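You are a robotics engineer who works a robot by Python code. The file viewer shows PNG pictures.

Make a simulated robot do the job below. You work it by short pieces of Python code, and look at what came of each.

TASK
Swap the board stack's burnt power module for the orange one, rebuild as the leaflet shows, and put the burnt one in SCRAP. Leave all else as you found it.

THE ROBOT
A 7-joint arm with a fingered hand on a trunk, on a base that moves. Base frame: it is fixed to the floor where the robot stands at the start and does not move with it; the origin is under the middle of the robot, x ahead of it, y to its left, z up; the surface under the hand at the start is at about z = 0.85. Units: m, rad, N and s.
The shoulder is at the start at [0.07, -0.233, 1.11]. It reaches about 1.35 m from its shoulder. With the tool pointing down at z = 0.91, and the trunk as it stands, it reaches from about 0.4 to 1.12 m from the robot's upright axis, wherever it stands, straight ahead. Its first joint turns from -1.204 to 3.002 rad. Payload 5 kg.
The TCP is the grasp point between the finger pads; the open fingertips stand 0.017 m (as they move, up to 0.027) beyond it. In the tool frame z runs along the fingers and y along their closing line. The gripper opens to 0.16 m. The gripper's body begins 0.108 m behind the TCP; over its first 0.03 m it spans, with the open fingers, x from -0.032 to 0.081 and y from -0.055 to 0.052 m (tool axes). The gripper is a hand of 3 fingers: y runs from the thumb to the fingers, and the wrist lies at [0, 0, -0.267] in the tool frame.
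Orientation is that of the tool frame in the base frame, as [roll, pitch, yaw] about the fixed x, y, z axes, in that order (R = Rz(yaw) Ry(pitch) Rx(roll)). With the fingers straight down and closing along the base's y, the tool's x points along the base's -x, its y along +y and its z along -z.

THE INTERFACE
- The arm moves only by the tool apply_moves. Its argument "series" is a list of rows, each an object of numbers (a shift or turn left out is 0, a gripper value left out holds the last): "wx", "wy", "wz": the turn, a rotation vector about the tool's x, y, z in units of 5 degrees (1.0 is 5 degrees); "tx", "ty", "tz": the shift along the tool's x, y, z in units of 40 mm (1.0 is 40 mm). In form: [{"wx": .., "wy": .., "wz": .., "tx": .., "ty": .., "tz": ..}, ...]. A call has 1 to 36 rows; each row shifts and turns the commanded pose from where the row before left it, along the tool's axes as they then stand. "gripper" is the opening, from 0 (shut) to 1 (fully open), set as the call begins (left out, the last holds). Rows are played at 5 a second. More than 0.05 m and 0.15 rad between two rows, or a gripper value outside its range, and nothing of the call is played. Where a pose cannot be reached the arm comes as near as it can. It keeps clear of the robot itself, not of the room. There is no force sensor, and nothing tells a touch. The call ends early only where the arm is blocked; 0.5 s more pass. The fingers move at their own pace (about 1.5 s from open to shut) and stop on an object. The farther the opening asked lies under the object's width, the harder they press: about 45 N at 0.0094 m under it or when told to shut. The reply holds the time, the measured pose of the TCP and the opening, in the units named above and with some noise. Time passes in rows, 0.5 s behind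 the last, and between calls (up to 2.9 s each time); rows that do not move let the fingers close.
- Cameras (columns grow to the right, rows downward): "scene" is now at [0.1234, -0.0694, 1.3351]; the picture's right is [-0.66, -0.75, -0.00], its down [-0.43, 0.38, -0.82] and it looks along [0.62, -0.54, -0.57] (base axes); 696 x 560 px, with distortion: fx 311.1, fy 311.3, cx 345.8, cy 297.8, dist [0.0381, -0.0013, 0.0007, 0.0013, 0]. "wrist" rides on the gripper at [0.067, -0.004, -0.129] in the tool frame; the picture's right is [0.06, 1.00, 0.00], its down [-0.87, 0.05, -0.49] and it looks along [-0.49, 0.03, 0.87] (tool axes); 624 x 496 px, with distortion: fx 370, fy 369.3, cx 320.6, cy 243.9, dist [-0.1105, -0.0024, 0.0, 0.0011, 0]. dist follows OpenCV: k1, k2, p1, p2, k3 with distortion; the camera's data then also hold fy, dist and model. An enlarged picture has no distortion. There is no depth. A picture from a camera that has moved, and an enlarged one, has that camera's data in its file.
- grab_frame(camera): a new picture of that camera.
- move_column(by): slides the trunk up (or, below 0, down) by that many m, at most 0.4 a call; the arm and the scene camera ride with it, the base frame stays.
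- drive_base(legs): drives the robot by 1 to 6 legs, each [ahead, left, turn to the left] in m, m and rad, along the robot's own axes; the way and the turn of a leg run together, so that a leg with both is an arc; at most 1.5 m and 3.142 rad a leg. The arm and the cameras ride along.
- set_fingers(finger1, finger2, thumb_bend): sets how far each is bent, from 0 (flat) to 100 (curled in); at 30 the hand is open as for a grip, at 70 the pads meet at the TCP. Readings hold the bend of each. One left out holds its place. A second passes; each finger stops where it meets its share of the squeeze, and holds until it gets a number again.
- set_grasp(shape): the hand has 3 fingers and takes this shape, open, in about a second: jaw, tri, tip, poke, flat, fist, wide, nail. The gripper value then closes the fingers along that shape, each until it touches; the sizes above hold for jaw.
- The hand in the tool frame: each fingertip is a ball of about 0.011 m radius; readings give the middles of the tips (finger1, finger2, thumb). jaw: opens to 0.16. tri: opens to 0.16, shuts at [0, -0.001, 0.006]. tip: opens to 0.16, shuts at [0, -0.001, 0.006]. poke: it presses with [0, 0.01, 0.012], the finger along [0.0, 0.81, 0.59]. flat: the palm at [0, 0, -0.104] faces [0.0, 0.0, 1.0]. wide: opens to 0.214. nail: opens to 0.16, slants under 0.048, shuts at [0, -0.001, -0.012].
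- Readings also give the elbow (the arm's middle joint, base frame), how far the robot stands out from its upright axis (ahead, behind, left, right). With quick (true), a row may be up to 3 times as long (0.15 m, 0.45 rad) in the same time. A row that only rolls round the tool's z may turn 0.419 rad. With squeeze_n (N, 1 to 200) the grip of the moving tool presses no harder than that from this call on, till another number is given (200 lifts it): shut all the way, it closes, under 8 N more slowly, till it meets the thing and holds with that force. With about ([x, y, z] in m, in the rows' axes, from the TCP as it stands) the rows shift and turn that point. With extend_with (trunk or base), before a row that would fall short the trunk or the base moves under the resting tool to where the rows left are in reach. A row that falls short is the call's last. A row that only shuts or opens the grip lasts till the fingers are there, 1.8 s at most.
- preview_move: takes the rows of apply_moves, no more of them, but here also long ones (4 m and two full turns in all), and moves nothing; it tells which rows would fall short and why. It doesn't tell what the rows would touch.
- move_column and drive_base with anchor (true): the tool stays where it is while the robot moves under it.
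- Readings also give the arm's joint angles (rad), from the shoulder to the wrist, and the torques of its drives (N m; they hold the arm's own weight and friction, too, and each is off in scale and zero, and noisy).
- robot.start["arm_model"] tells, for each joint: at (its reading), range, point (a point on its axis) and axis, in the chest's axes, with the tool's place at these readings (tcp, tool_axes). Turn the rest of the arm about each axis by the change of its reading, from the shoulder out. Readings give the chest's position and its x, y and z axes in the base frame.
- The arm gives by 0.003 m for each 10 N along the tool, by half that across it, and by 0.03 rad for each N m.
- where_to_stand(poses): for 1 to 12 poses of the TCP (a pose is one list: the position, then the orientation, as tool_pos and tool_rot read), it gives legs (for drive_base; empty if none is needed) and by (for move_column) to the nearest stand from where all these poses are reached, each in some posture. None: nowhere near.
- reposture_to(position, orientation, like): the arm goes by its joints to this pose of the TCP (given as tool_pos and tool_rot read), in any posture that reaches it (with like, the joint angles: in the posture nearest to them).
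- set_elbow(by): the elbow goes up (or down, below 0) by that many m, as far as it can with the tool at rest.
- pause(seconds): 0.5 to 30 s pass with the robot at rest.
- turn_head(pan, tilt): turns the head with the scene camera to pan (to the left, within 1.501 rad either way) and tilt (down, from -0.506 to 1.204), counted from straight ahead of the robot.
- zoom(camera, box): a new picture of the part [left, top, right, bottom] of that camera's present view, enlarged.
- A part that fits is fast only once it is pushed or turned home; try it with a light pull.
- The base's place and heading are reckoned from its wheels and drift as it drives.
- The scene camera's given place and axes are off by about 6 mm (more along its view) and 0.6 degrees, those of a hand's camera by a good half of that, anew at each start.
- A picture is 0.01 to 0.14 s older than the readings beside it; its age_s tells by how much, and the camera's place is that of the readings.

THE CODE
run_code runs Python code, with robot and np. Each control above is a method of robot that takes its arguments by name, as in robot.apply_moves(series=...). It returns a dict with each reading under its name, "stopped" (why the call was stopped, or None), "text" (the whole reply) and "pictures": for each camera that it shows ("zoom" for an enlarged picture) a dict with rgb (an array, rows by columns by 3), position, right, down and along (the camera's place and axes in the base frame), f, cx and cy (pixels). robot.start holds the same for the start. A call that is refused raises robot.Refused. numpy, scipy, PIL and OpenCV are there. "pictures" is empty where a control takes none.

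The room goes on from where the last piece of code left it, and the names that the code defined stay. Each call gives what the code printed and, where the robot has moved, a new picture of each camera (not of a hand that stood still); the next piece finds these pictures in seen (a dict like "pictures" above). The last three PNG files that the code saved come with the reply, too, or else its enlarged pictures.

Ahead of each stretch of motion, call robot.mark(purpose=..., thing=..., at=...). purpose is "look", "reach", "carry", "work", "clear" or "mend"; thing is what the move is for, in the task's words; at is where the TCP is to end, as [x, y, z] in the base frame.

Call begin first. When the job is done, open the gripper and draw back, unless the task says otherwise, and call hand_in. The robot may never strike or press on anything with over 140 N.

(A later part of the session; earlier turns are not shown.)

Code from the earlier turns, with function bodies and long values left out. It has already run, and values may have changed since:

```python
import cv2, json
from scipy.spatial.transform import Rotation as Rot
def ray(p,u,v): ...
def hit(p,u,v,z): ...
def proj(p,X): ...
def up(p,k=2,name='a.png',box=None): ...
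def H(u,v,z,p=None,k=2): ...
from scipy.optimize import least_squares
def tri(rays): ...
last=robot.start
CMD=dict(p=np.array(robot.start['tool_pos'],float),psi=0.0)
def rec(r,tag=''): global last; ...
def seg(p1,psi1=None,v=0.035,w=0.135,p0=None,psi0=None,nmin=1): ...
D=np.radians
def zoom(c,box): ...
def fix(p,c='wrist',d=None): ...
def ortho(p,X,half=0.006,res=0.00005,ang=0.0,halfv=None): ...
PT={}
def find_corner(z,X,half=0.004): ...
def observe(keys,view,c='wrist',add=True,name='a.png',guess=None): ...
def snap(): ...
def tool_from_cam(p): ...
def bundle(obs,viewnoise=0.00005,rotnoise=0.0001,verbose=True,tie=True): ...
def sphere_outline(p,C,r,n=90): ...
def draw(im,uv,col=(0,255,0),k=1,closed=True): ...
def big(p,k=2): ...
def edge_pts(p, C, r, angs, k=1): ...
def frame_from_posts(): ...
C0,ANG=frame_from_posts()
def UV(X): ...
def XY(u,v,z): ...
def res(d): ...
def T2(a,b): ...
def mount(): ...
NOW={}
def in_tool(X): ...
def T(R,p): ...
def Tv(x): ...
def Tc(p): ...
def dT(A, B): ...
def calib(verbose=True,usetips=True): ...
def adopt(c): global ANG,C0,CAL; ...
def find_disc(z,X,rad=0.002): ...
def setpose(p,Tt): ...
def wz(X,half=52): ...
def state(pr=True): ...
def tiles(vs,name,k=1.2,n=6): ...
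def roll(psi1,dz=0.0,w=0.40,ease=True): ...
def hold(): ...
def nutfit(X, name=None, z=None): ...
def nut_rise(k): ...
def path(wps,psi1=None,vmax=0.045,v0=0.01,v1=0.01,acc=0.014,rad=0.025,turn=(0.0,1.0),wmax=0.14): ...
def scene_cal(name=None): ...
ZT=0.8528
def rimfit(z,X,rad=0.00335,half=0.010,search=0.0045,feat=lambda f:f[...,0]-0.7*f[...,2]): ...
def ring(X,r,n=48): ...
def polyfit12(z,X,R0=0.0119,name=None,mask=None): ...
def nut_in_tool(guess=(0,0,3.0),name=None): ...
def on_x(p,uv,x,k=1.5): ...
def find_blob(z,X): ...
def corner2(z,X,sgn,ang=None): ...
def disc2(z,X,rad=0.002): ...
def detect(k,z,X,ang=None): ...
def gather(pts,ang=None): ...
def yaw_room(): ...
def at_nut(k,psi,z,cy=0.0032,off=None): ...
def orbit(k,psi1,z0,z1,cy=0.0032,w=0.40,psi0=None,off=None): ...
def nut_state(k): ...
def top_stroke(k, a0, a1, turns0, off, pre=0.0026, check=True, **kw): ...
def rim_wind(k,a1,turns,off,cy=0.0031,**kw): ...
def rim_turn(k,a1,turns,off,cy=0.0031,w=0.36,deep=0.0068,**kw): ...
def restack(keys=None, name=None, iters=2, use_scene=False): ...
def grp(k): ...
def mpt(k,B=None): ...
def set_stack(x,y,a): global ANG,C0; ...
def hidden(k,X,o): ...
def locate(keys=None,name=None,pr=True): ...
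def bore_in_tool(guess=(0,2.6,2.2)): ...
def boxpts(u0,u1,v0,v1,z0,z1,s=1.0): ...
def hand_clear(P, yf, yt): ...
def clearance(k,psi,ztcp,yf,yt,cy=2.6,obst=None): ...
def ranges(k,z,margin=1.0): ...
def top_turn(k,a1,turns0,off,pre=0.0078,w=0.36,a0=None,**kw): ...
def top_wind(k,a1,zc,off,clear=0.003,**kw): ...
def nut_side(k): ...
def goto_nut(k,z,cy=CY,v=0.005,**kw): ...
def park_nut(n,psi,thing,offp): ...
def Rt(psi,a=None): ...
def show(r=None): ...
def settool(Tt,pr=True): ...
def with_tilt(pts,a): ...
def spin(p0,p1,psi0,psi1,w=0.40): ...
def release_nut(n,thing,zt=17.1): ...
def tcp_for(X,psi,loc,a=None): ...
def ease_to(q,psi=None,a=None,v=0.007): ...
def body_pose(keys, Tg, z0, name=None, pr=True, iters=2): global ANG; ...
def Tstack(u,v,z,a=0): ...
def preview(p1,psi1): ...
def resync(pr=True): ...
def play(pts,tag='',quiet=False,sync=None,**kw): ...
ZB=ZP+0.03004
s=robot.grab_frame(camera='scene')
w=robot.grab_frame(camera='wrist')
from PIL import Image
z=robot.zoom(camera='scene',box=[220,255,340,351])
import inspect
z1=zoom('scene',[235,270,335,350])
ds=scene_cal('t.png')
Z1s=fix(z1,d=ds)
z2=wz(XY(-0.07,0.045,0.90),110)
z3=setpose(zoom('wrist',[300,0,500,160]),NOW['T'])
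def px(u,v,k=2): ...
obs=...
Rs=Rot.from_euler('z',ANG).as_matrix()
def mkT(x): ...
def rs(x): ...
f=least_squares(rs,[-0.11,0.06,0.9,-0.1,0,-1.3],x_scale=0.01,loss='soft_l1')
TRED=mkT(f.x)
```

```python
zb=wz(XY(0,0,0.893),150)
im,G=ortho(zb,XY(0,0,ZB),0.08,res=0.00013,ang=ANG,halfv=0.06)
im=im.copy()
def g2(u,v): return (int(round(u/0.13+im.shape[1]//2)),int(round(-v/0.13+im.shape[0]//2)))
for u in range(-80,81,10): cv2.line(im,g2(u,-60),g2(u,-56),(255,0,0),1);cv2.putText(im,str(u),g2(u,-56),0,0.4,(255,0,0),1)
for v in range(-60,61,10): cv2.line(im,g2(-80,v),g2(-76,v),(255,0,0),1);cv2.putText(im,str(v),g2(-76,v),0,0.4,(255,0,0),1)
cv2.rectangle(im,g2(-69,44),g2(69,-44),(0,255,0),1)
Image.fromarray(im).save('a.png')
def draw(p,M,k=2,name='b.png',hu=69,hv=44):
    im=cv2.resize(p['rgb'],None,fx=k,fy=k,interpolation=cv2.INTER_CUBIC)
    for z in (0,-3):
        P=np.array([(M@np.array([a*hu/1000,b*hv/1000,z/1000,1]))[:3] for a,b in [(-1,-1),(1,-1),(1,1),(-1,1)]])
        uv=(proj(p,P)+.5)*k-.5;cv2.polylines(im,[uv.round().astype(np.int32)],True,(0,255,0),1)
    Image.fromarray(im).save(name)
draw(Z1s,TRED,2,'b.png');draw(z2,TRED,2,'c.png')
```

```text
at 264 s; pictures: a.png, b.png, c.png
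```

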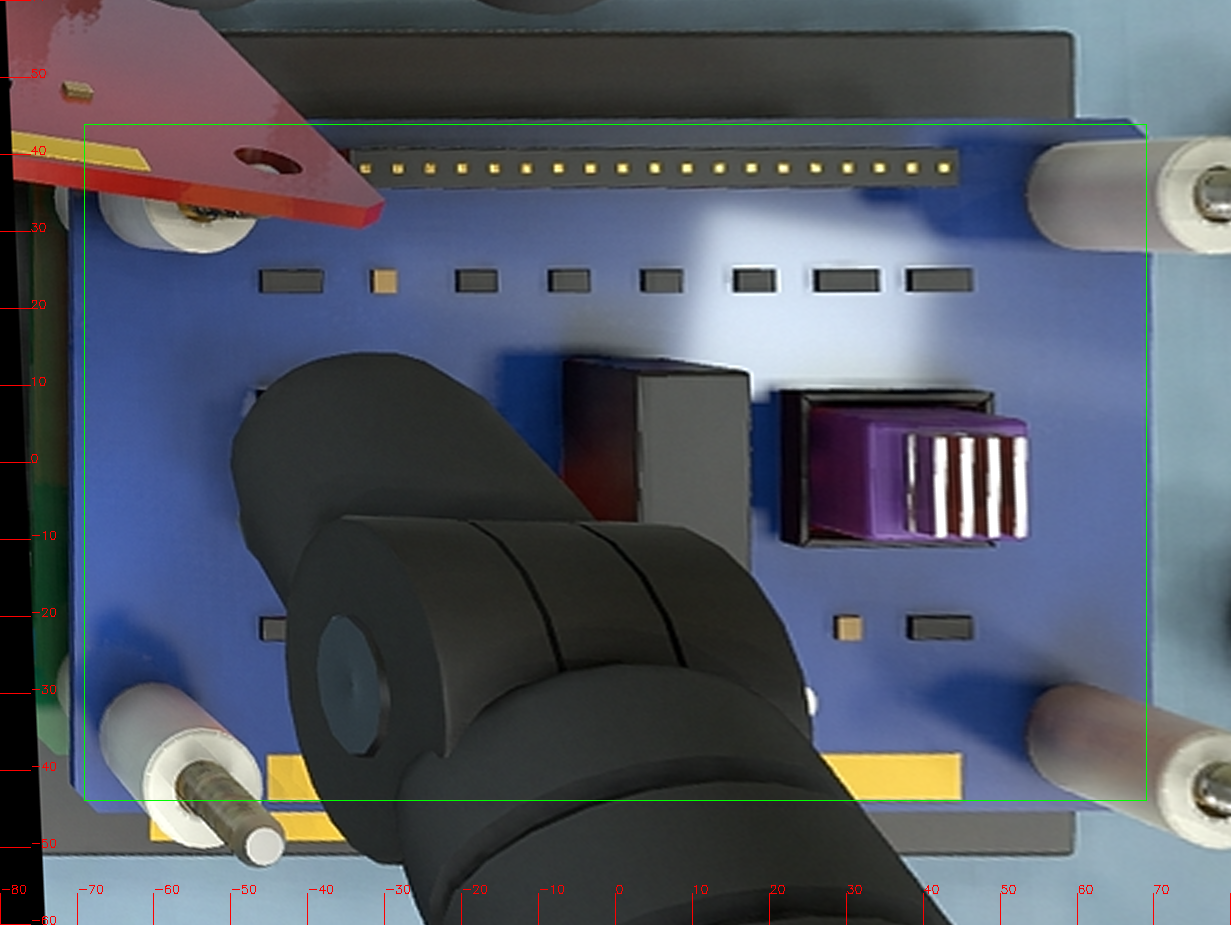

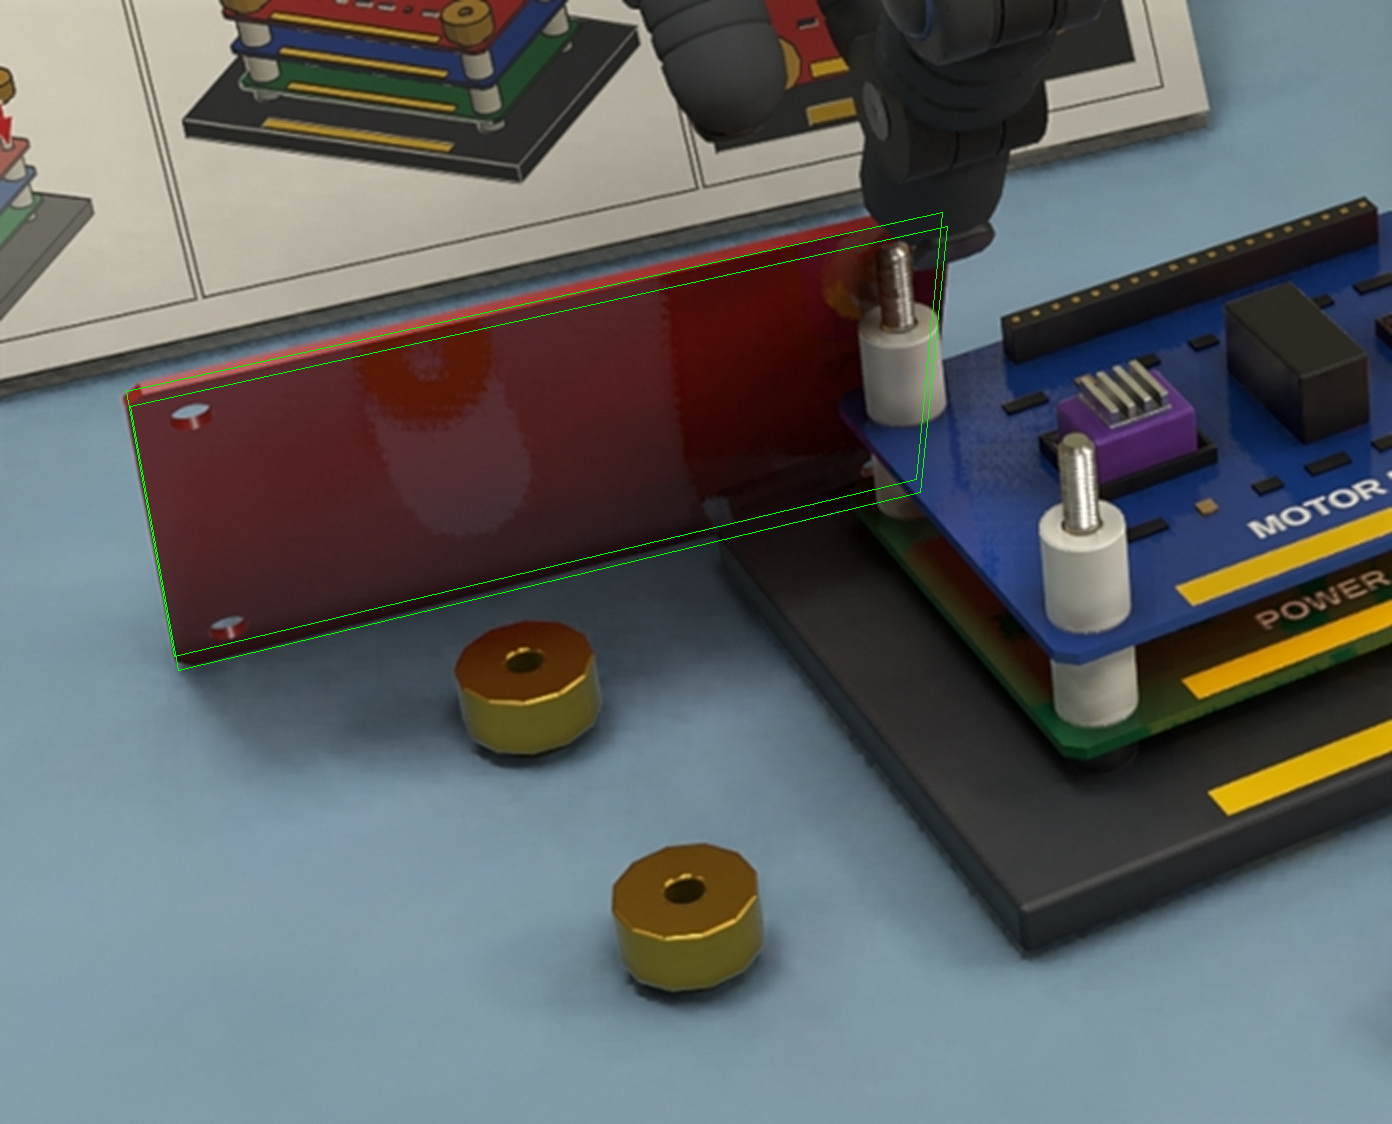

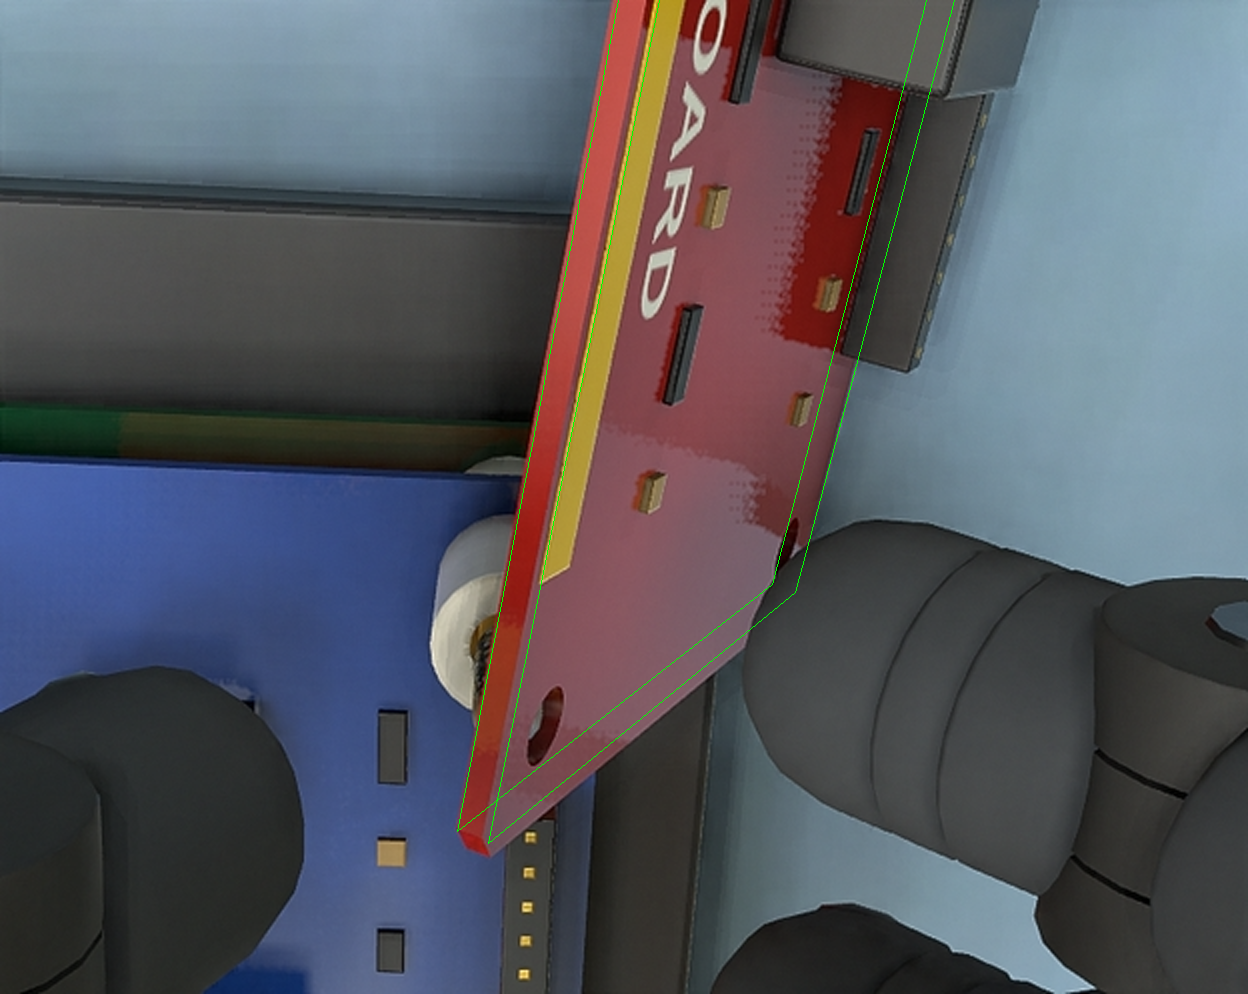

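```python
obs=[(Z1s,(-60,-35,-3),px(191,416)),(Z1s,(-60,35,-3),px(227,628)),
     (z2,(60,-35,0),px(546,726)),(z2,(45,-43.5,0),px(541,583)),(z2,(45,-37.5,0),px(569,567)),
     (z2,(7,-14,0),px(778,60)),(z2,(7,-14,15),px(946,95)),
     (z3,(7,-14,0),px(399,571)),(z3,(-7,-14,0),px(434,387)),(z3,(7,-14,15),px(568,610)),(z3,(-7,-14,15),px(611,421))]
def rs2(x):
    M=mkT(x);return np.concatenate([rs(x),[((M@np.array([s*0.068,0.045,-0.003,1]))[2]-ZT)/0.0005 for s in(-1,1)]])
f=least_squares(rs2,f.x,x_scale=0.01,loss='soft_l1')
print(f.x[:3]*1000,np.degrees(f.x[3:]));print(f.fun.reshape(-1,2).round(1).tolist())
TRED=mkT(f.x)
def BX(M,L): return (M@np.append(np.array(L,float)/1000,1))[:3]
for L in [(-70,-45,0),(70,-45,0),(0,-45,-1.5),(-70,45,-3),(70,45,-3),(0,45,-3)]:
    X=BX(TRED,L);print(L,UV(X).round(1),'tool',in_tool(X).round(1))
print('post BL in board',(np.linalg.inv(TRED)@np.append(PT['pBL'],1))[:3]*1000)
zs=fix(zoom('scene',[150,210,470,400]),d=ds)
im,G=ortho(zs,XY(-0.05,0.02,ZT),0.42,res=0.0006,ang=ANG,halfv=0.28);im=im.copy()
def g3(u,v): return (int(round((u+50)/0.6+im.shape[1]//2)),int(round(-(v-20)/0.6+im.shape[0]//2)))
for u in range(-450,351,50): cv2.line(im,g3(u,-260),g3(u,300),(255,0,0),1);cv2.putText(im,str(u),g3(u,-250),0,0.45,(255,255,0),1)
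for v in range(-250,301,50): cv2.line(im,g3(-470,v),g3(370,v),(255,0,0),1);cv2.putText(im,str(v),g3(-468,v),0,0.45,(255,255,0),1)
Image.fromarray(im).save('a.png')
for u,v,z in [(-0.24,0.10,0.93),(-0.25,0.09,0.93),(-0.26,0.08,0.93),(-0.25,0.0,0.87),(-0.25,-0.03,0.87),(-0.25,-0.06,0.87),(-0.25,-0.1,0.87)]:
    for ps in (-107,-99,-90):
        print((u,v,z),ps,preview(XY(u,v,z),D(ps))[:110])
```

```text
[-116.1334   61.2838  893.4568] [ -7.8829  -0.1052 -65.192 ]
[[-0.5, 1.6], [-0.2, -0.8], [0.7, 0.9], [-1.0, 0.6], [0.1, 0.1], [-2.9, -0.5], [1.1, 3.0], [-2.9, -0.1], [0.7, -3.1], [-0.5, 1.1], [3.5, -1.1], [-3.1, -2.6]]
(-70, -45, 0) [-188.1   52.2  934.2] tool [126.8  14.1  25.2]
(70, -45, 0) [-49.5  33.  934.4] tool [-12.2  -1.9  24.5]
(0, -45, -1.5) [-119.    41.2  933.7] tool [57.5  4.7 25.5]
(-70, 45, -3) [-183.2   86.9  851.2] tool [122.5  48.8 108.1]
(70, 45, -3) [-44.5  67.7 851.5] tool [-16.6  32.8 107.5]
(0, 45, -3) [-113.8   77.3  851.4] tool [ 52.9  40.8 107.8]
post BL in board [ 59.2692 -38.0315  -2.6215]
(-0.24, 0.1, 0.93) -107 every row is in reach
(-0.24, 0.1, 0.93) -99 every row is in reach
(-0.24, 0.1, 0.93) -90 every row is in reach
(-0.25, 0.09, 0.93) -107 every row is in reach
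(-0.25, 0.09, 0.93) -99 every row is in reach
(-0.25, 0.09, 0.93) -90 every row is in reach
(-0.26, 0.08, 0.93) -107 every row is in reach
(-0.26, 0.08, 0.93) -99 every row is in reach
(-0.26, 0.08, 0.93) -90 every row is in reach
(-0.25, 0.0, 0.87) -107 would fall short: row 9, 10, 11, 12 (row 9: joint 5, 7 at its end (1 is at the shoulder); short by 0.005 m and
(-0.25, 0.0, 0.87) -99 every row is in reach
(-0.25, 0.0, 0.87) -90 every row is in reach
(-0.25, -0.03, 0.87) -107 would fall short: row 8, 9, 10, 11, 12 (row 8: joint 5, 7 at its end (1 is at the shoulder); short by 0.003 m 
(-0.25, -0.03, 0.87) -99 would fall short: row 12 (row 12: joint 1, 5, 7 at its end (1 is at the shoulder); short by 0.02 m and 0.0 rad
(-0.25, -0.03, 0.87) -90 every row is in reach
(-0.25, -0.06, 0.87) -107 would fall short: row 8, 9, 10, 11, 12 (row 8: joint 5, 7 at its end (1 is at the shoulder); short by 0.017 m 
(-0.25, -0.06, 0.87) -99 would fall short: row 10, 11, 12 (row 10: joint 5, 7 at its end (1 is at the shoulder); short by 0.017 m and 0
(-0.25, -0.06, 0.87) -90 every row is in reach
(-0.25, -0.1, 0.87) -107 would fall short: row 7, 8, 9, 10, 11, 12 (row 7: joint 5, 7 at its end (1 is at the shoulder); short by 0.013
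(-0.25, -0.1, 0.87) -99 would fall short: row 8, 9, 10, 11, 12 (row 8: joint 5, 7 at its end (1 is at the shoulder); short by 0.003 m 
(-0.25, -0.1, 0.87) -90 would fall short: row 12 (row 12: joint 1, 5, 7 at its end (1 is at the shoulder); short by 0.019 m and 0.0 ra
at 264 s; pictures: scene, wrist, a.png
```

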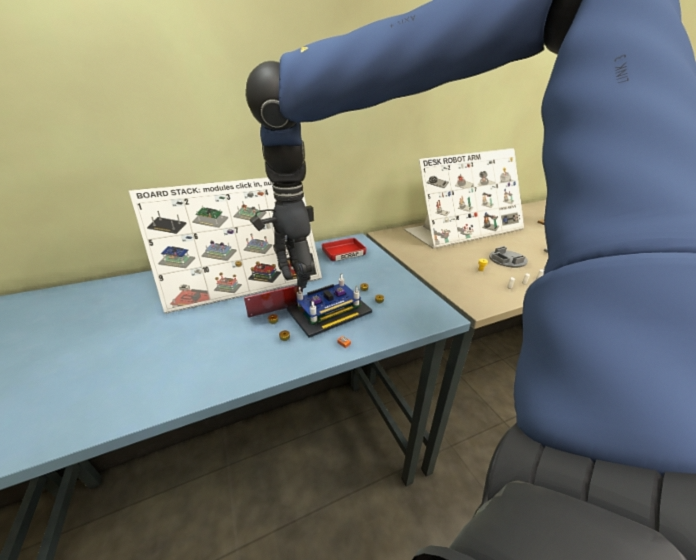

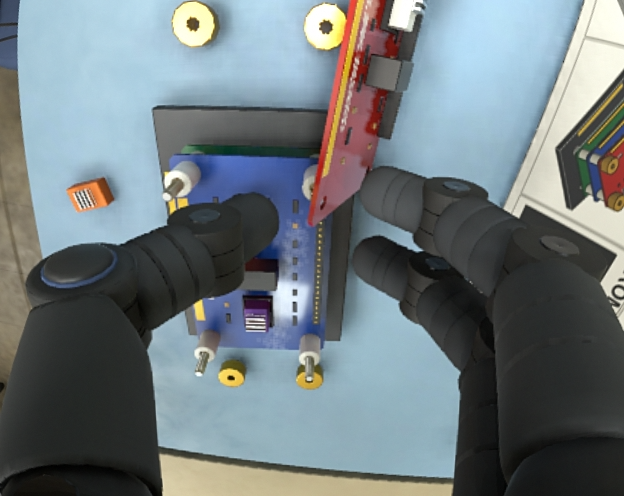

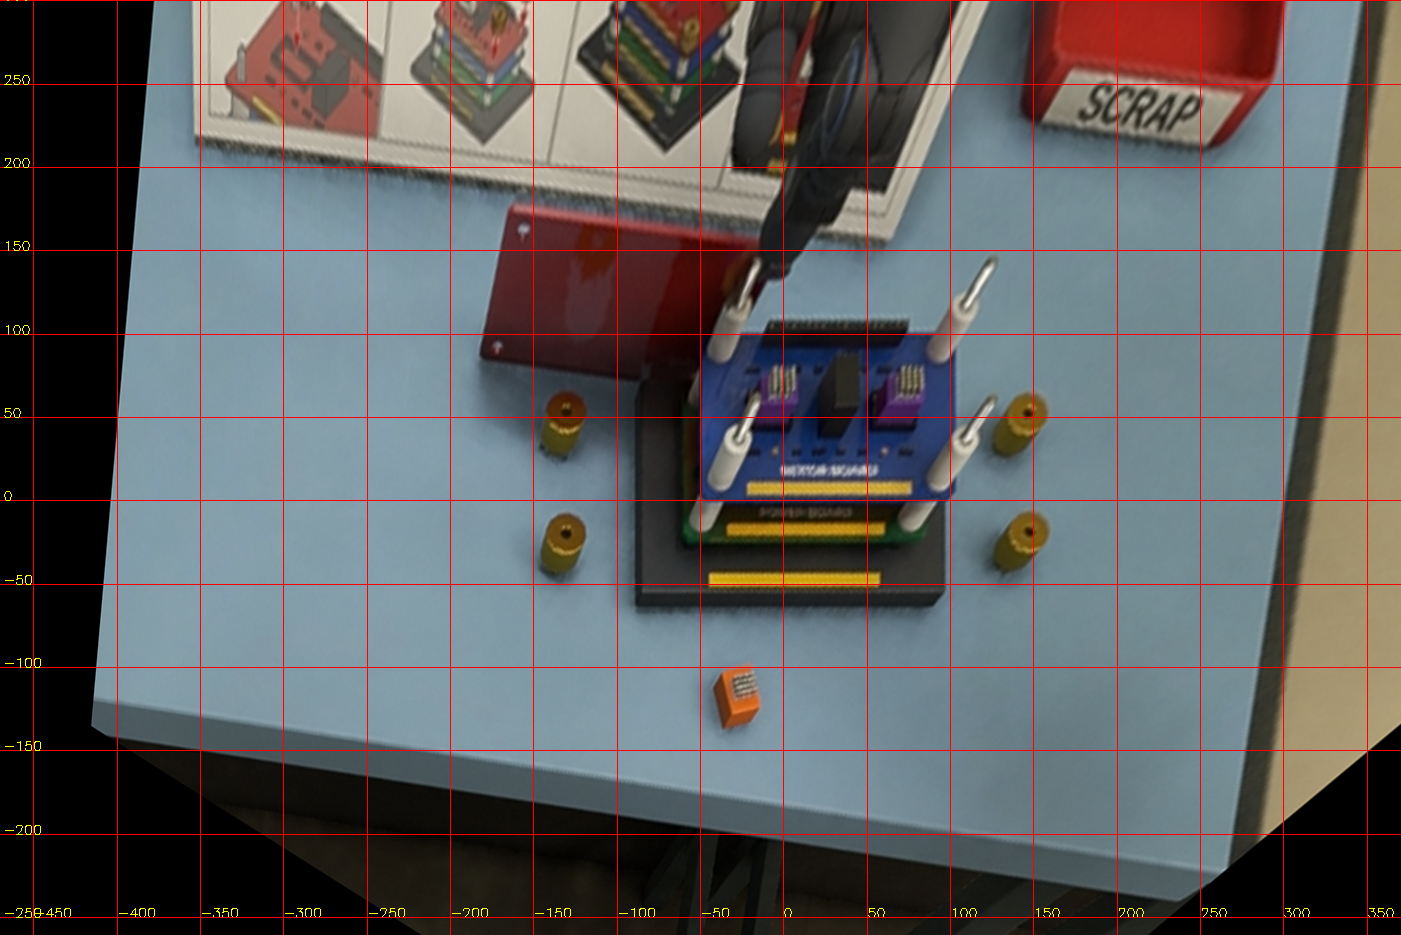

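```python
S0=fix(robot.grab_frame(camera='scene')['pictures']['scene'],d=ds)
A_=hit(S0,164,311,ZT);B_=hit(S0,322,277,ZT);e=(B_-A_)/np.linalg.norm(B_-A_)
o,d=ray(S0,129,190);t=((A_-o)@e)/(d@e);TL=o+t*d;print('leaflet BL',UV(A_),'BR',UV(B_),'TL',UV(TL))
def rows_of(pts):
    rows=[];p=CMD['p'].copy();R=Rt(CMD['psi']);a=CMD['tilt']
    for e in pts:
        a=e[2] if len(e)>2 else a;R1=Rt(e[1],a);t=R.T@(np.array(e[0])-p)/0.04;w=Rot.from_matrix(R.T@R1).as_rotvec()/np.radians(5)
        rows.append({k:float(v) for k,v in zip(['tx','ty','tz','wx','wy','wz'],[*t,*w]) if abs(v)>1e-7} or dict(tx=0.0));p=np.array(e[0],float);R=R1
    return rows
def pv(pts): return robot.preview_move(series=rows_of(pts))['text'].split('\n')[0][:230]
def lin(a,b,n): return [(a[0]+(b[0]-a[0])*f,a[1]+(b[1]-a[1])*f,a[2]+(b[2]-a[2])*f) for f in np.arange(1,n+1)/n]
def cur(): return (CMD['p'].copy(),CMD['psi'],CMD['tilt'])
def pinch_pose(hinge,psi,beta,out=0.0):
    a=-(np.pi/2-beta);R=Rt(psi,a)
    return (hinge-R[:,2]*(0.0815+out)+R[:,1]*0.0015,psi,a)
HG0=BX(TRED,(-2,45,-3));PS0=ANG+f.x[3];B0=-f.x[5]
print(np.degrees(PS0),np.degrees(B0),Rt(PS0,0)[:,1],TRED[:3,1],Rt(PS0,-(np.pi/2-B0))[:,2])
for (u,v,ps) in [(-0.235,0.115,-99),(-0.235,0.115,-90),(-0.235,0.125,-90),(-0.235,0.12,-80)]:
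    HG1=XY(u,v,ZT);P1=D(ps)
    way=[cur(),pinch_pose(HG0,PS0,B0,0.02),pinch_pose(HG0,PS0,B0),pinch_pose(HG0+[0.008,0,0.006],PS0,D(90)),pinch_pose(HG1+[0,0,0.006],P1,D(90)),pinch_pose(HG1,P1,D(70)),(HG1-Rt(P1,0)[:,1]*0.095+[0,0,0.022],P1,D(-12)),(HG1-Rt(P1,0)[:,1]*0.11+[0,0,0.022],P1,D(-12))]
    pts=sum([lin(way[i],way[i+1],5) for i in range(len(way)-1)],[])
    print(u,v,ps,pv(pts))
```

```text
leaflet BL [-352.7577  225.8019  852.8   ] BR [ 66.2767 158.4966 852.8   ] TL [-329.75    369.0448 1115.4741]
-106.59449952012046 65.19202131489328 [ 0.9583 -0.2856  0.    ] [ 0.4016 -0.1214 -0.9077] [ 0.4021 -0.1198 -0.9077]
-0.235 0.115 -99 would fall short: row 5 (row 5: joint 5, 7 at its end (1 is at the shoulder); short by 0.011 m and 0.07 rad; the last pose is in reach with the trunk moved by -0.2 m; with extend_with the robot looks for a place from which the row
-0.235 0.115 -90 would fall short: row 5 (row 5: joint 5, 7 at its end (1 is at the shoulder); short by 0.011 m and 0.07 rad; another posture of the arm reaches the last pose; with extend_with the robot looks for a place from which the rows are in
-0.235 0.125 -90 would fall short: row 5 (row 5: joint 5, 7 at its end (1 is at the shoulder); short by 0.011 m and 0.07 rad; another posture of the arm reaches the last pose; with extend_with the robot looks for a place from which the rows are in
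-0.235 0.12 -80 would fall short: row 5 (row 5: joint 5, 7 at its end (1 is at the shoulder); short by 0.011 m and 0.07 rad; another posture of the arm reaches the last pose; with extend_with the robot looks for a place from which the rows are in
at 264 s; pictures: scene, wrist
```

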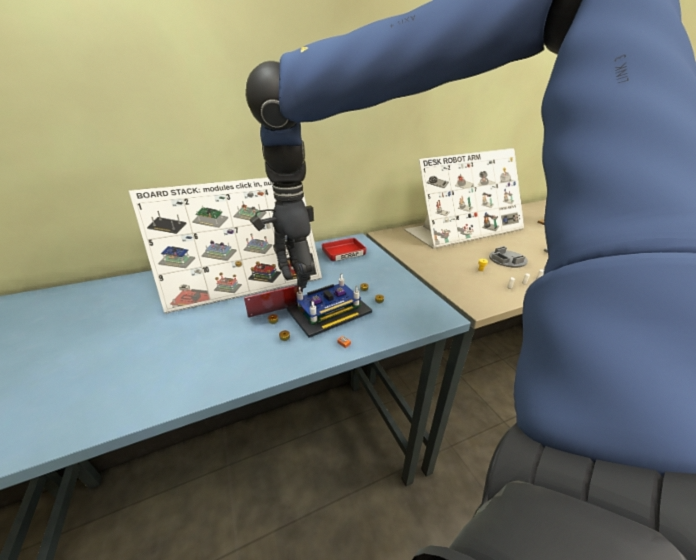

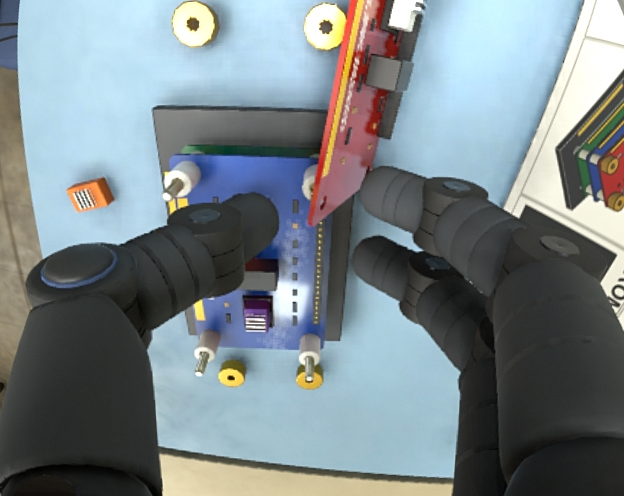

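```python
yh=Rt(PS0,0)[:,1];up_=np.array([0,0,1.])
EDGE=BX(TRED,(-2,-45,-1.5));HG0[2]=ZT
pA=EDGE+yh*0.006;pA[2]=0.953
pB=EDGE+yh*0.010;pB[2]=0.930
pC=HG0+yh*0.0015;pC[2]=0.933
HG1=XY(-0.235,0.118,ZT);P1=D(-93);y1=Rt(P1,0)[:,1]
way=[cur(),(pA,PS0,0),(pB,PS0,0),(pC,PS0,0),(HG1+up_*0.088,P1,0),(HG1-y1*0.03+up_*0.075,P1,0),(HG1-y1*0.055+up_*0.02,P1,0),(HG1-y1*0.08+up_*0.02,P1,0)]
print(pv(sum([lin(way[i],way[i+1],5) for i in range(len(way)-1)],[])))
def board_pts(M,red=True):
    P=[boxpts(-70,70,-45,45,-3,0,2.0),boxpts(-70,70,-45,45,-3.1,-3,2.0),boxpts(-7,7,-14,14,0,15),boxpts(-38,38,36.5,40.5,0,8),boxpts(-48,-20,-9,9,0,11),boxpts(-40,-28,-6,6,0,15)]
    P=np.concatenate(P)/1000;return P@M[:3,:3].T+M[:3,3]
OB=np.concatenate([board_pts(TRED),PT['pBL'][None]+np.array([[0,0,-z/1000] for z in range(15)])])
off=NOW['off'].copy()
pts=path([pA-off,pB-off],PS0,vmax=0.025,v0=0.008,v1=0.005,acc=0.008,rad=0.012,turn=(0,0.6))
print([round(hand_clear((OB-(e[0]+off))@Rt(e[1],0)*1000,26,-27),1) for e in pts],off)
```

```text
every row is in reach
[np.float64(18.8), np.float64(16.6), np.float64(13.3), np.float64(5.6), np.float64(4.6)] [0.0004 0.0015 0.002 ]
at 264 s; pictures: scene, wrist
```

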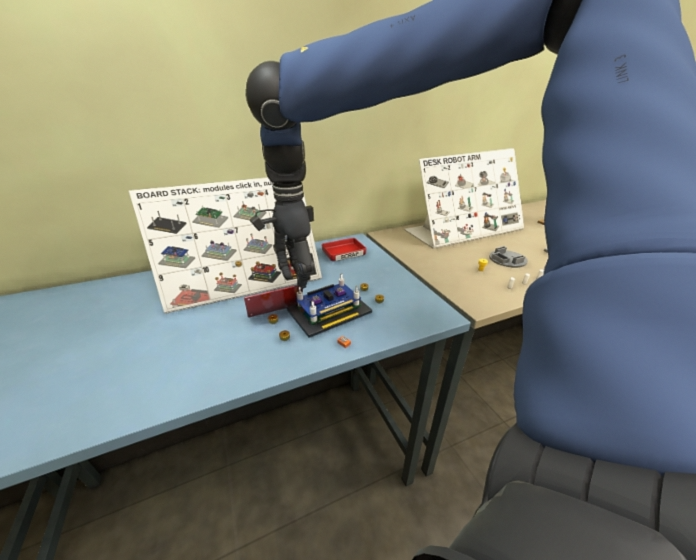

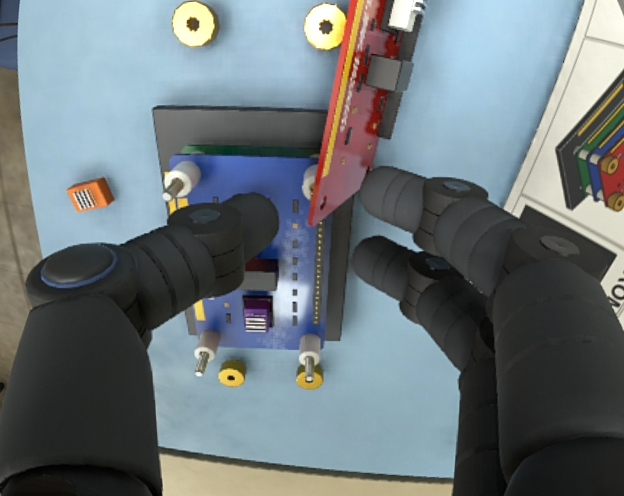

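```python
robot.mark(purpose='mend',thing='red board leaning on the stack',at=pB.tolist())
pts=path([pA-off,pB-off],PS0,vmax=0.02,v0=0.006,v1=0.004,acc=0.006,rad=0.012,turn=(0,0.6))
play(pts,'red: round the top edge');state()
up(fix(zoom('scene',[225,255,335,343]),d=ds),1.5,'a.png')
```

```text
resync [-0.5 -0.3 -0. ] [ 0.   0.6 -0.2]
t 265.6 cmd [ 0.709  -0.3404  0.928 ] -106.6 w 0.0291 tips [[15.3, 25.1, 6.9], [-15.2, 26.8, 5.5], [0.3, -26.9, 5.0]] j [-0.728, 2.4, 0.735, 1.941, -1.18, 0.475, 2.896]
  TCP [ 0.7095 -0.3401  0.9287] off [0.5 0.3 0.7 1.  7.  0.2]
at 266 s; pictures: scene, wrist, a.png
```

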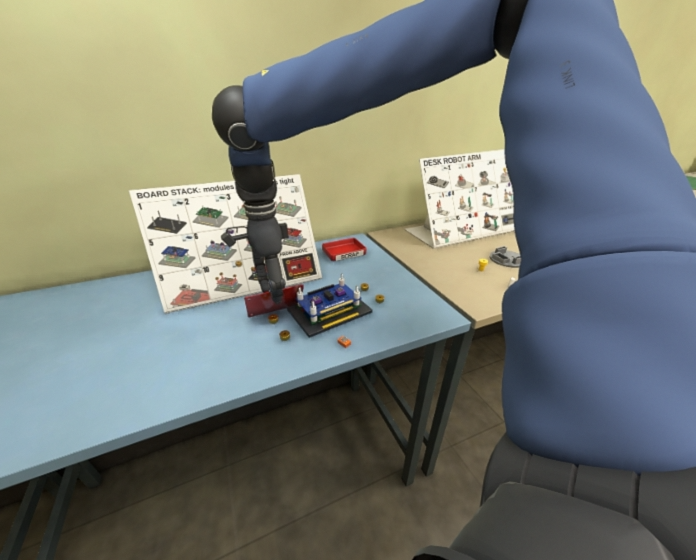

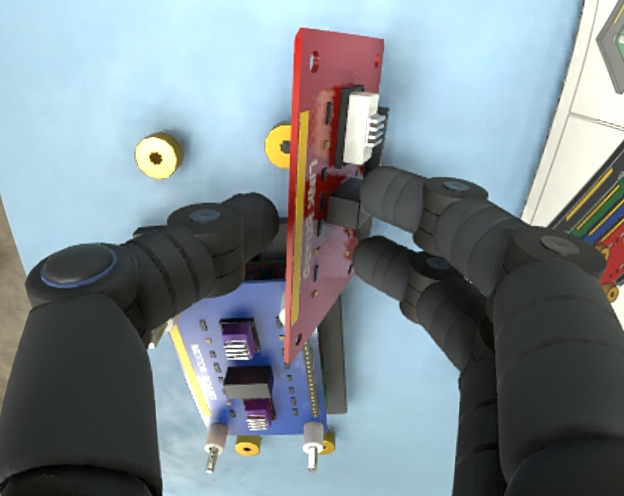

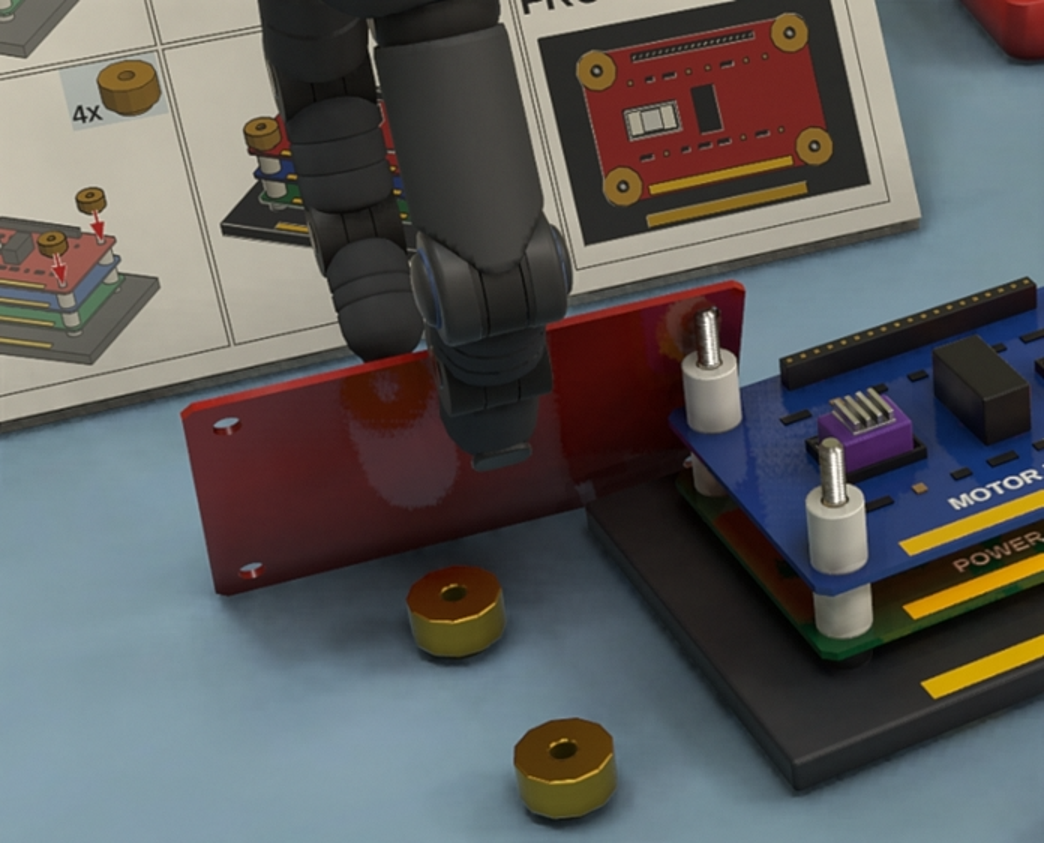

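```python
robot.mark(purpose='mend',thing='red board: stand it up and pinch its edge',at=pC.tolist())
off=NOW['off'].copy()
play(ease_to(pC-off,v=0.005),'red: push upright',quiet=True)
play(hold(),'red: pinch',gripper=0.0,squeeze_n=10);state()
up(fix(zoom('scene',[225,255,335,343]),d=ds),1.5,'a.png')
```

```text
t 269.2 cmd [ 0.7356 -0.3473  0.9323] -106.6 w 0.0001 tips [[14.6, 8.4, 5.3], [-14.6, 10.1, 5.1], [0.4, -11.2, 4.0]] j [-0.742, 2.424, 0.723, 1.871, -1.176, 0.496, 2.85]
  TCP [ 0.7365 -0.3475  0.9317] off [ 0.9 -0.2 -0.6 -0.2  5.5 -0.2]
at 269 s; pictures: scene, wrist, a.png
```

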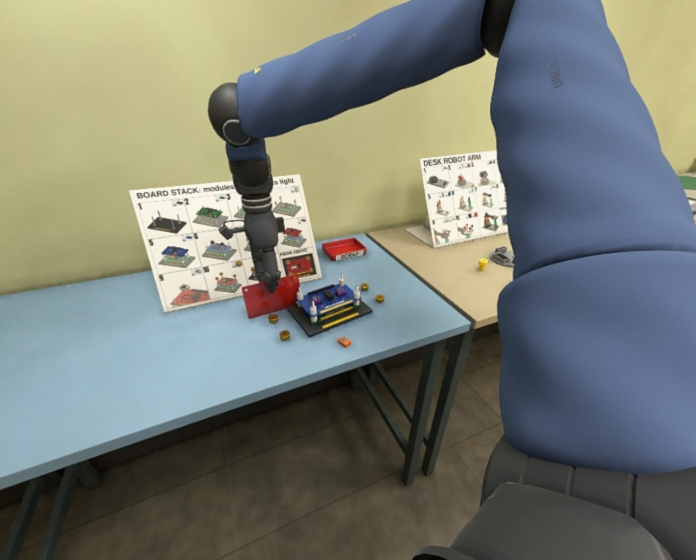

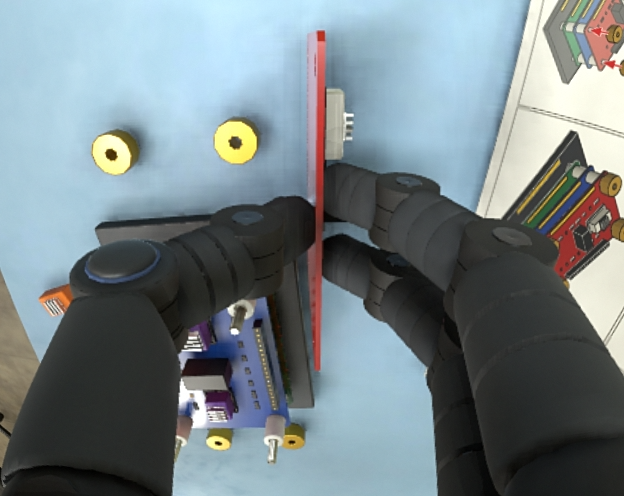

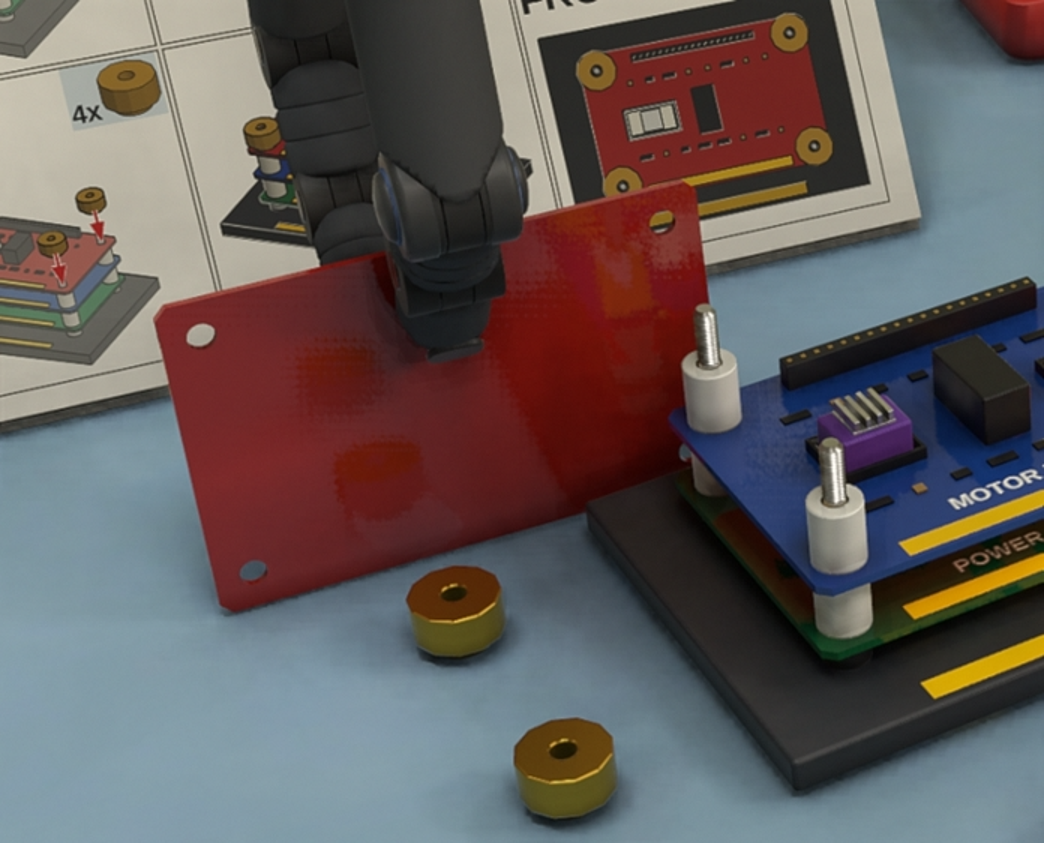

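```python
h0=NOW['p'][2]-ZT
p1=HG1+y1*0.002+up_*(h0+0.001)
robot.mark(purpose='mend',thing='red board: carry it to the free table',at=p1.tolist())
c=CMD['p'].copy()
pts=path([c+yh*0.014+up_*0.010,p1+up_*0.009,p1],P1,vmax=0.025,v0=0.004,v1=0.003,acc=0.005,rad=[0.012,0.008],turn=(0.2,0.9))
print(len(pts),h0)
play(pts,'red: carry upright');state()
za=fix(zoom('scene',[190,255,300,343]),d=ds);up(za,1.5,'a.png')
```

```text
10 0.07893692842067468
t 271.7 cmd [ 0.7947 -0.235   0.9327] -93.0 w 0.0001 tips [[14.6, 8.4, 5.3], [-14.6, 10.1, 5.1], [0.4, -11.2, 4.0]] j [-0.925, 2.559, 0.955, 1.731, -1.262, 0.478, 2.679]
  TCP [ 0.7949 -0.2359  0.9334] off [ 0.2 -0.9  0.7  0.9  0.   2.2]
at 272 s; pictures: scene, wrist, a.png
```

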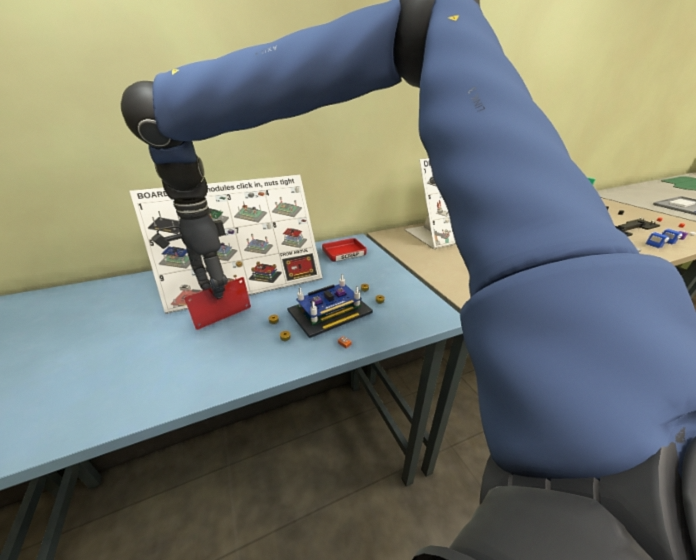

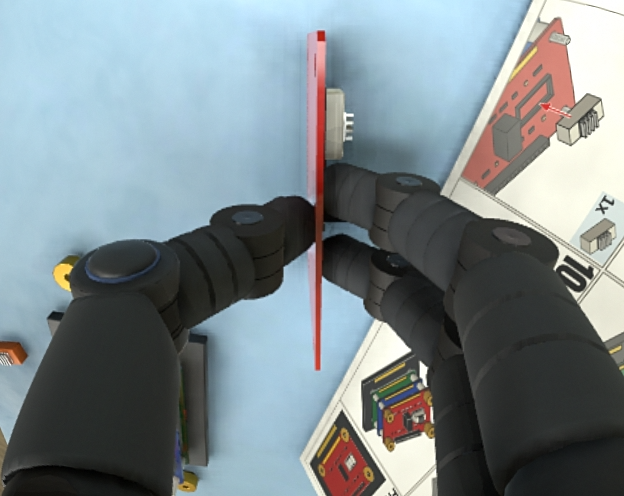

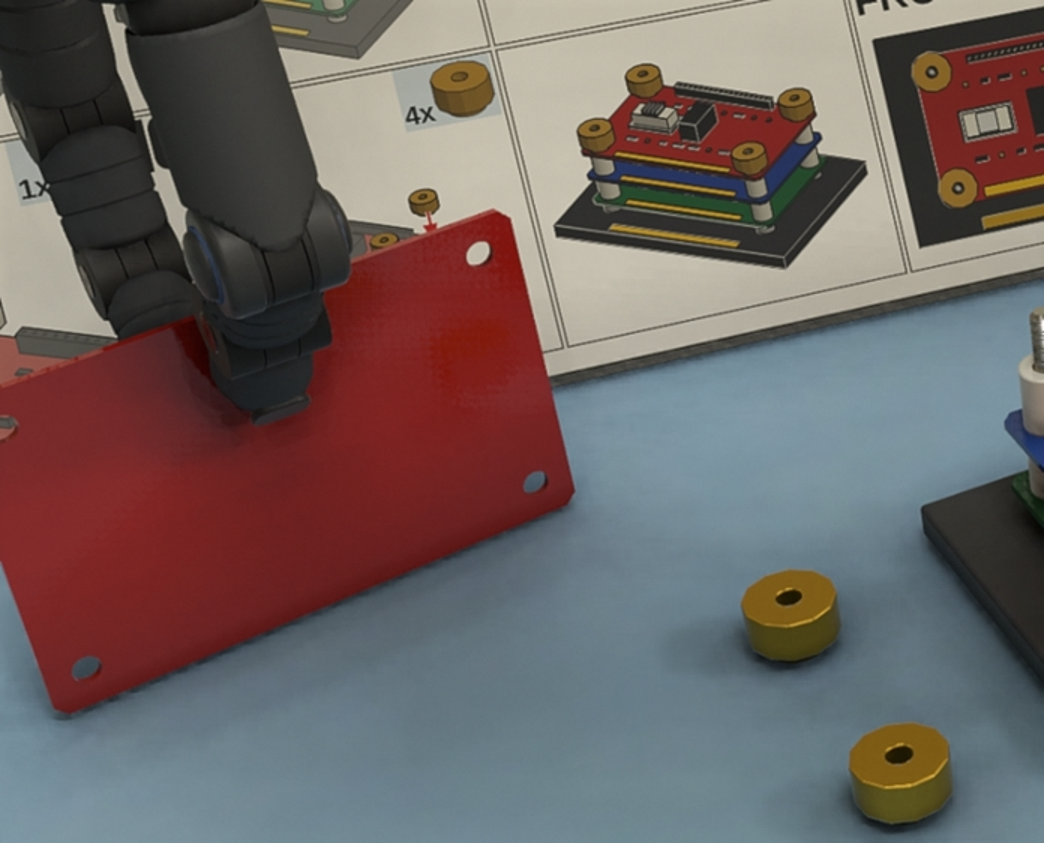

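```python
zz=ZT+(NOW['p'][2]-ZT-h0)
a_=H(62,713,zz,za,1.5);b_=H(574,499,zz,za,1.5);print(in_tool(a_).round(1),in_tool(b_).round(1),np.linalg.norm(a_-b_))
hy=(in_tool(a_)[1]+in_tool(b_)[1])/2000
HG=NOW['p']+y1*hy;HG[2]=ZT;print('hinge y',hy)
off=NOW['off'].copy()
q1=HG-y1*0.014+up_*(h0-0.0005)
robot.mark(purpose='mend',thing='red board: lean it onto the thumb',at=q1.tolist())
c=CMD['p'].copy();c1=c-up_*0.0025;c2=c1+y1*hy*1.0
play([(c-up_*0.0015,P1),(c1,P1),((c1+c2)/2,P1),(c2,P1)],'red: stand',quiet=True)
play(hold()+ease_to(q1-off,v=0.004),'red: lean',gripper=0.010/0.16);state()
za=fix(zoom('scene',[170,255,280,343]),d=ds);up(za,1.5,'a.png')
```

```text
[ 66.8 -10.3  79. ] [-70.   -4.5  78.9] 0.13690284105209194
hinge y -0.007401430486175773
t 275.0 cmd [ 0.7733 -0.2339  0.9306] -93.0 w 0.01 tips [[15.2, 14.8, 6.9], [-14.4, 14.4, 5.5], [-0.2, -16.8, 4.5]] j [-0.915, 2.536, 0.958, 1.789, -1.257, 0.466, 2.716]
  TCP [ 0.7738 -0.2349  0.9314] off [ 0.4 -1.   0.8  3.6  1.7  1.6]
at 275 s; pictures: scene, wrist, a.png
```

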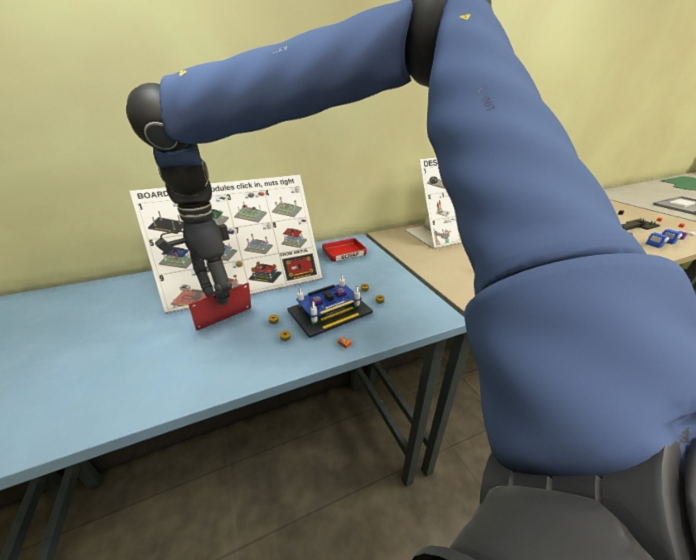

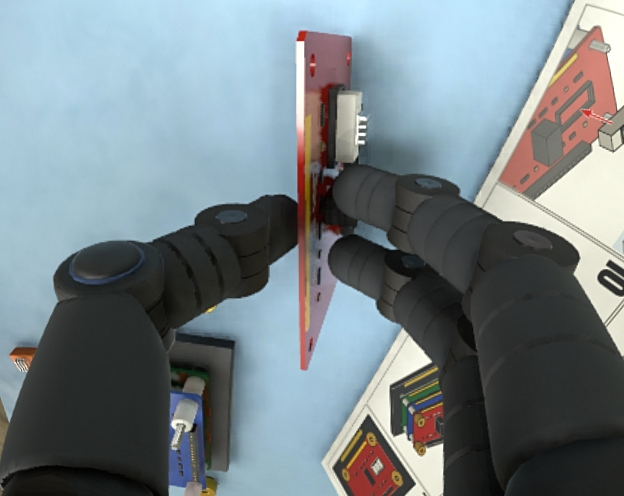

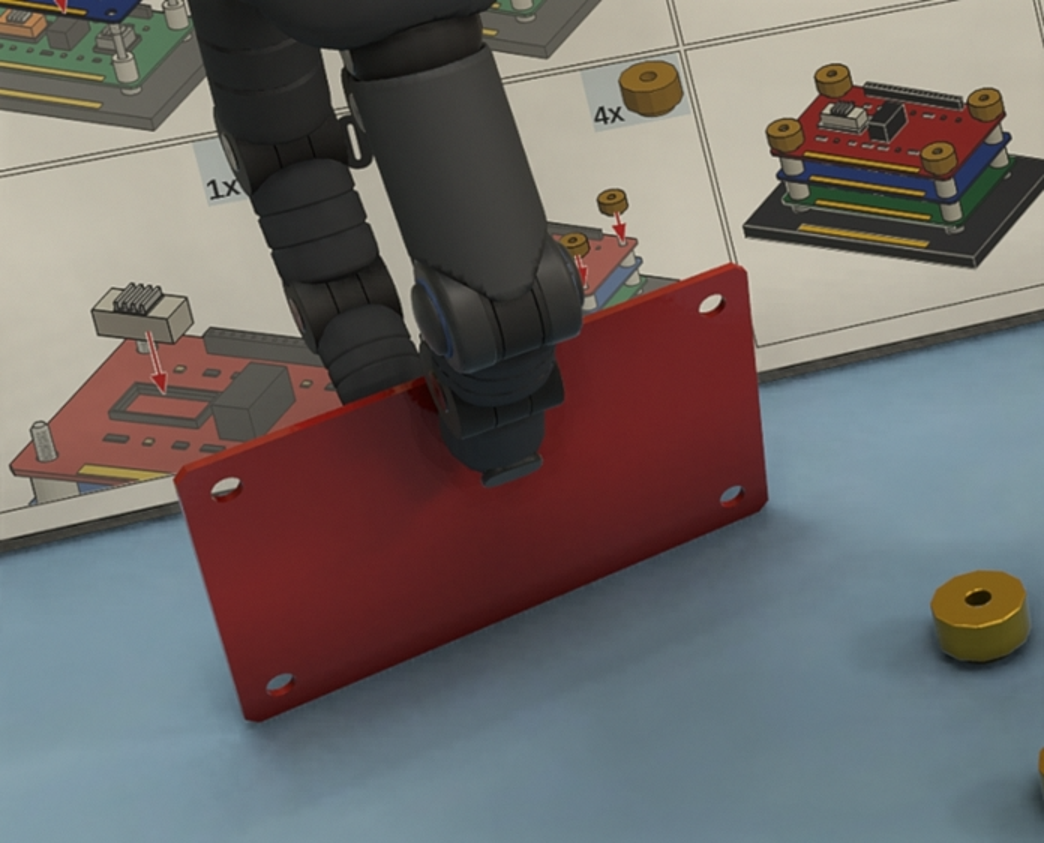

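```python
r=robot.set_fingers(finger1=30,finger2=30,thumb_bend=62);rec(r,'red: fingers away');show(r);state()
za=fix(zoom('scene',[170,255,280,343]),d=ds);up(za,1.5,'a.png')
```

```text
t 276.3 cmd [ 0.7733 -0.2339  0.9306] -93.0 w 0.053 tips [[15.0, 38.5, 11.0], [-15.2, 39.2, 9.7], [-0.3, -28.4, 5.4]] j [-0.915, 2.536, 0.958, 1.789, -1.257, 0.468, 2.716]
  TCP [ 0.7737 -0.2349  0.9313] off [ 0.4 -1.   0.8  3.6  1.9  1.5]
at 276 s; pictures: scene, wrist, a.png
```

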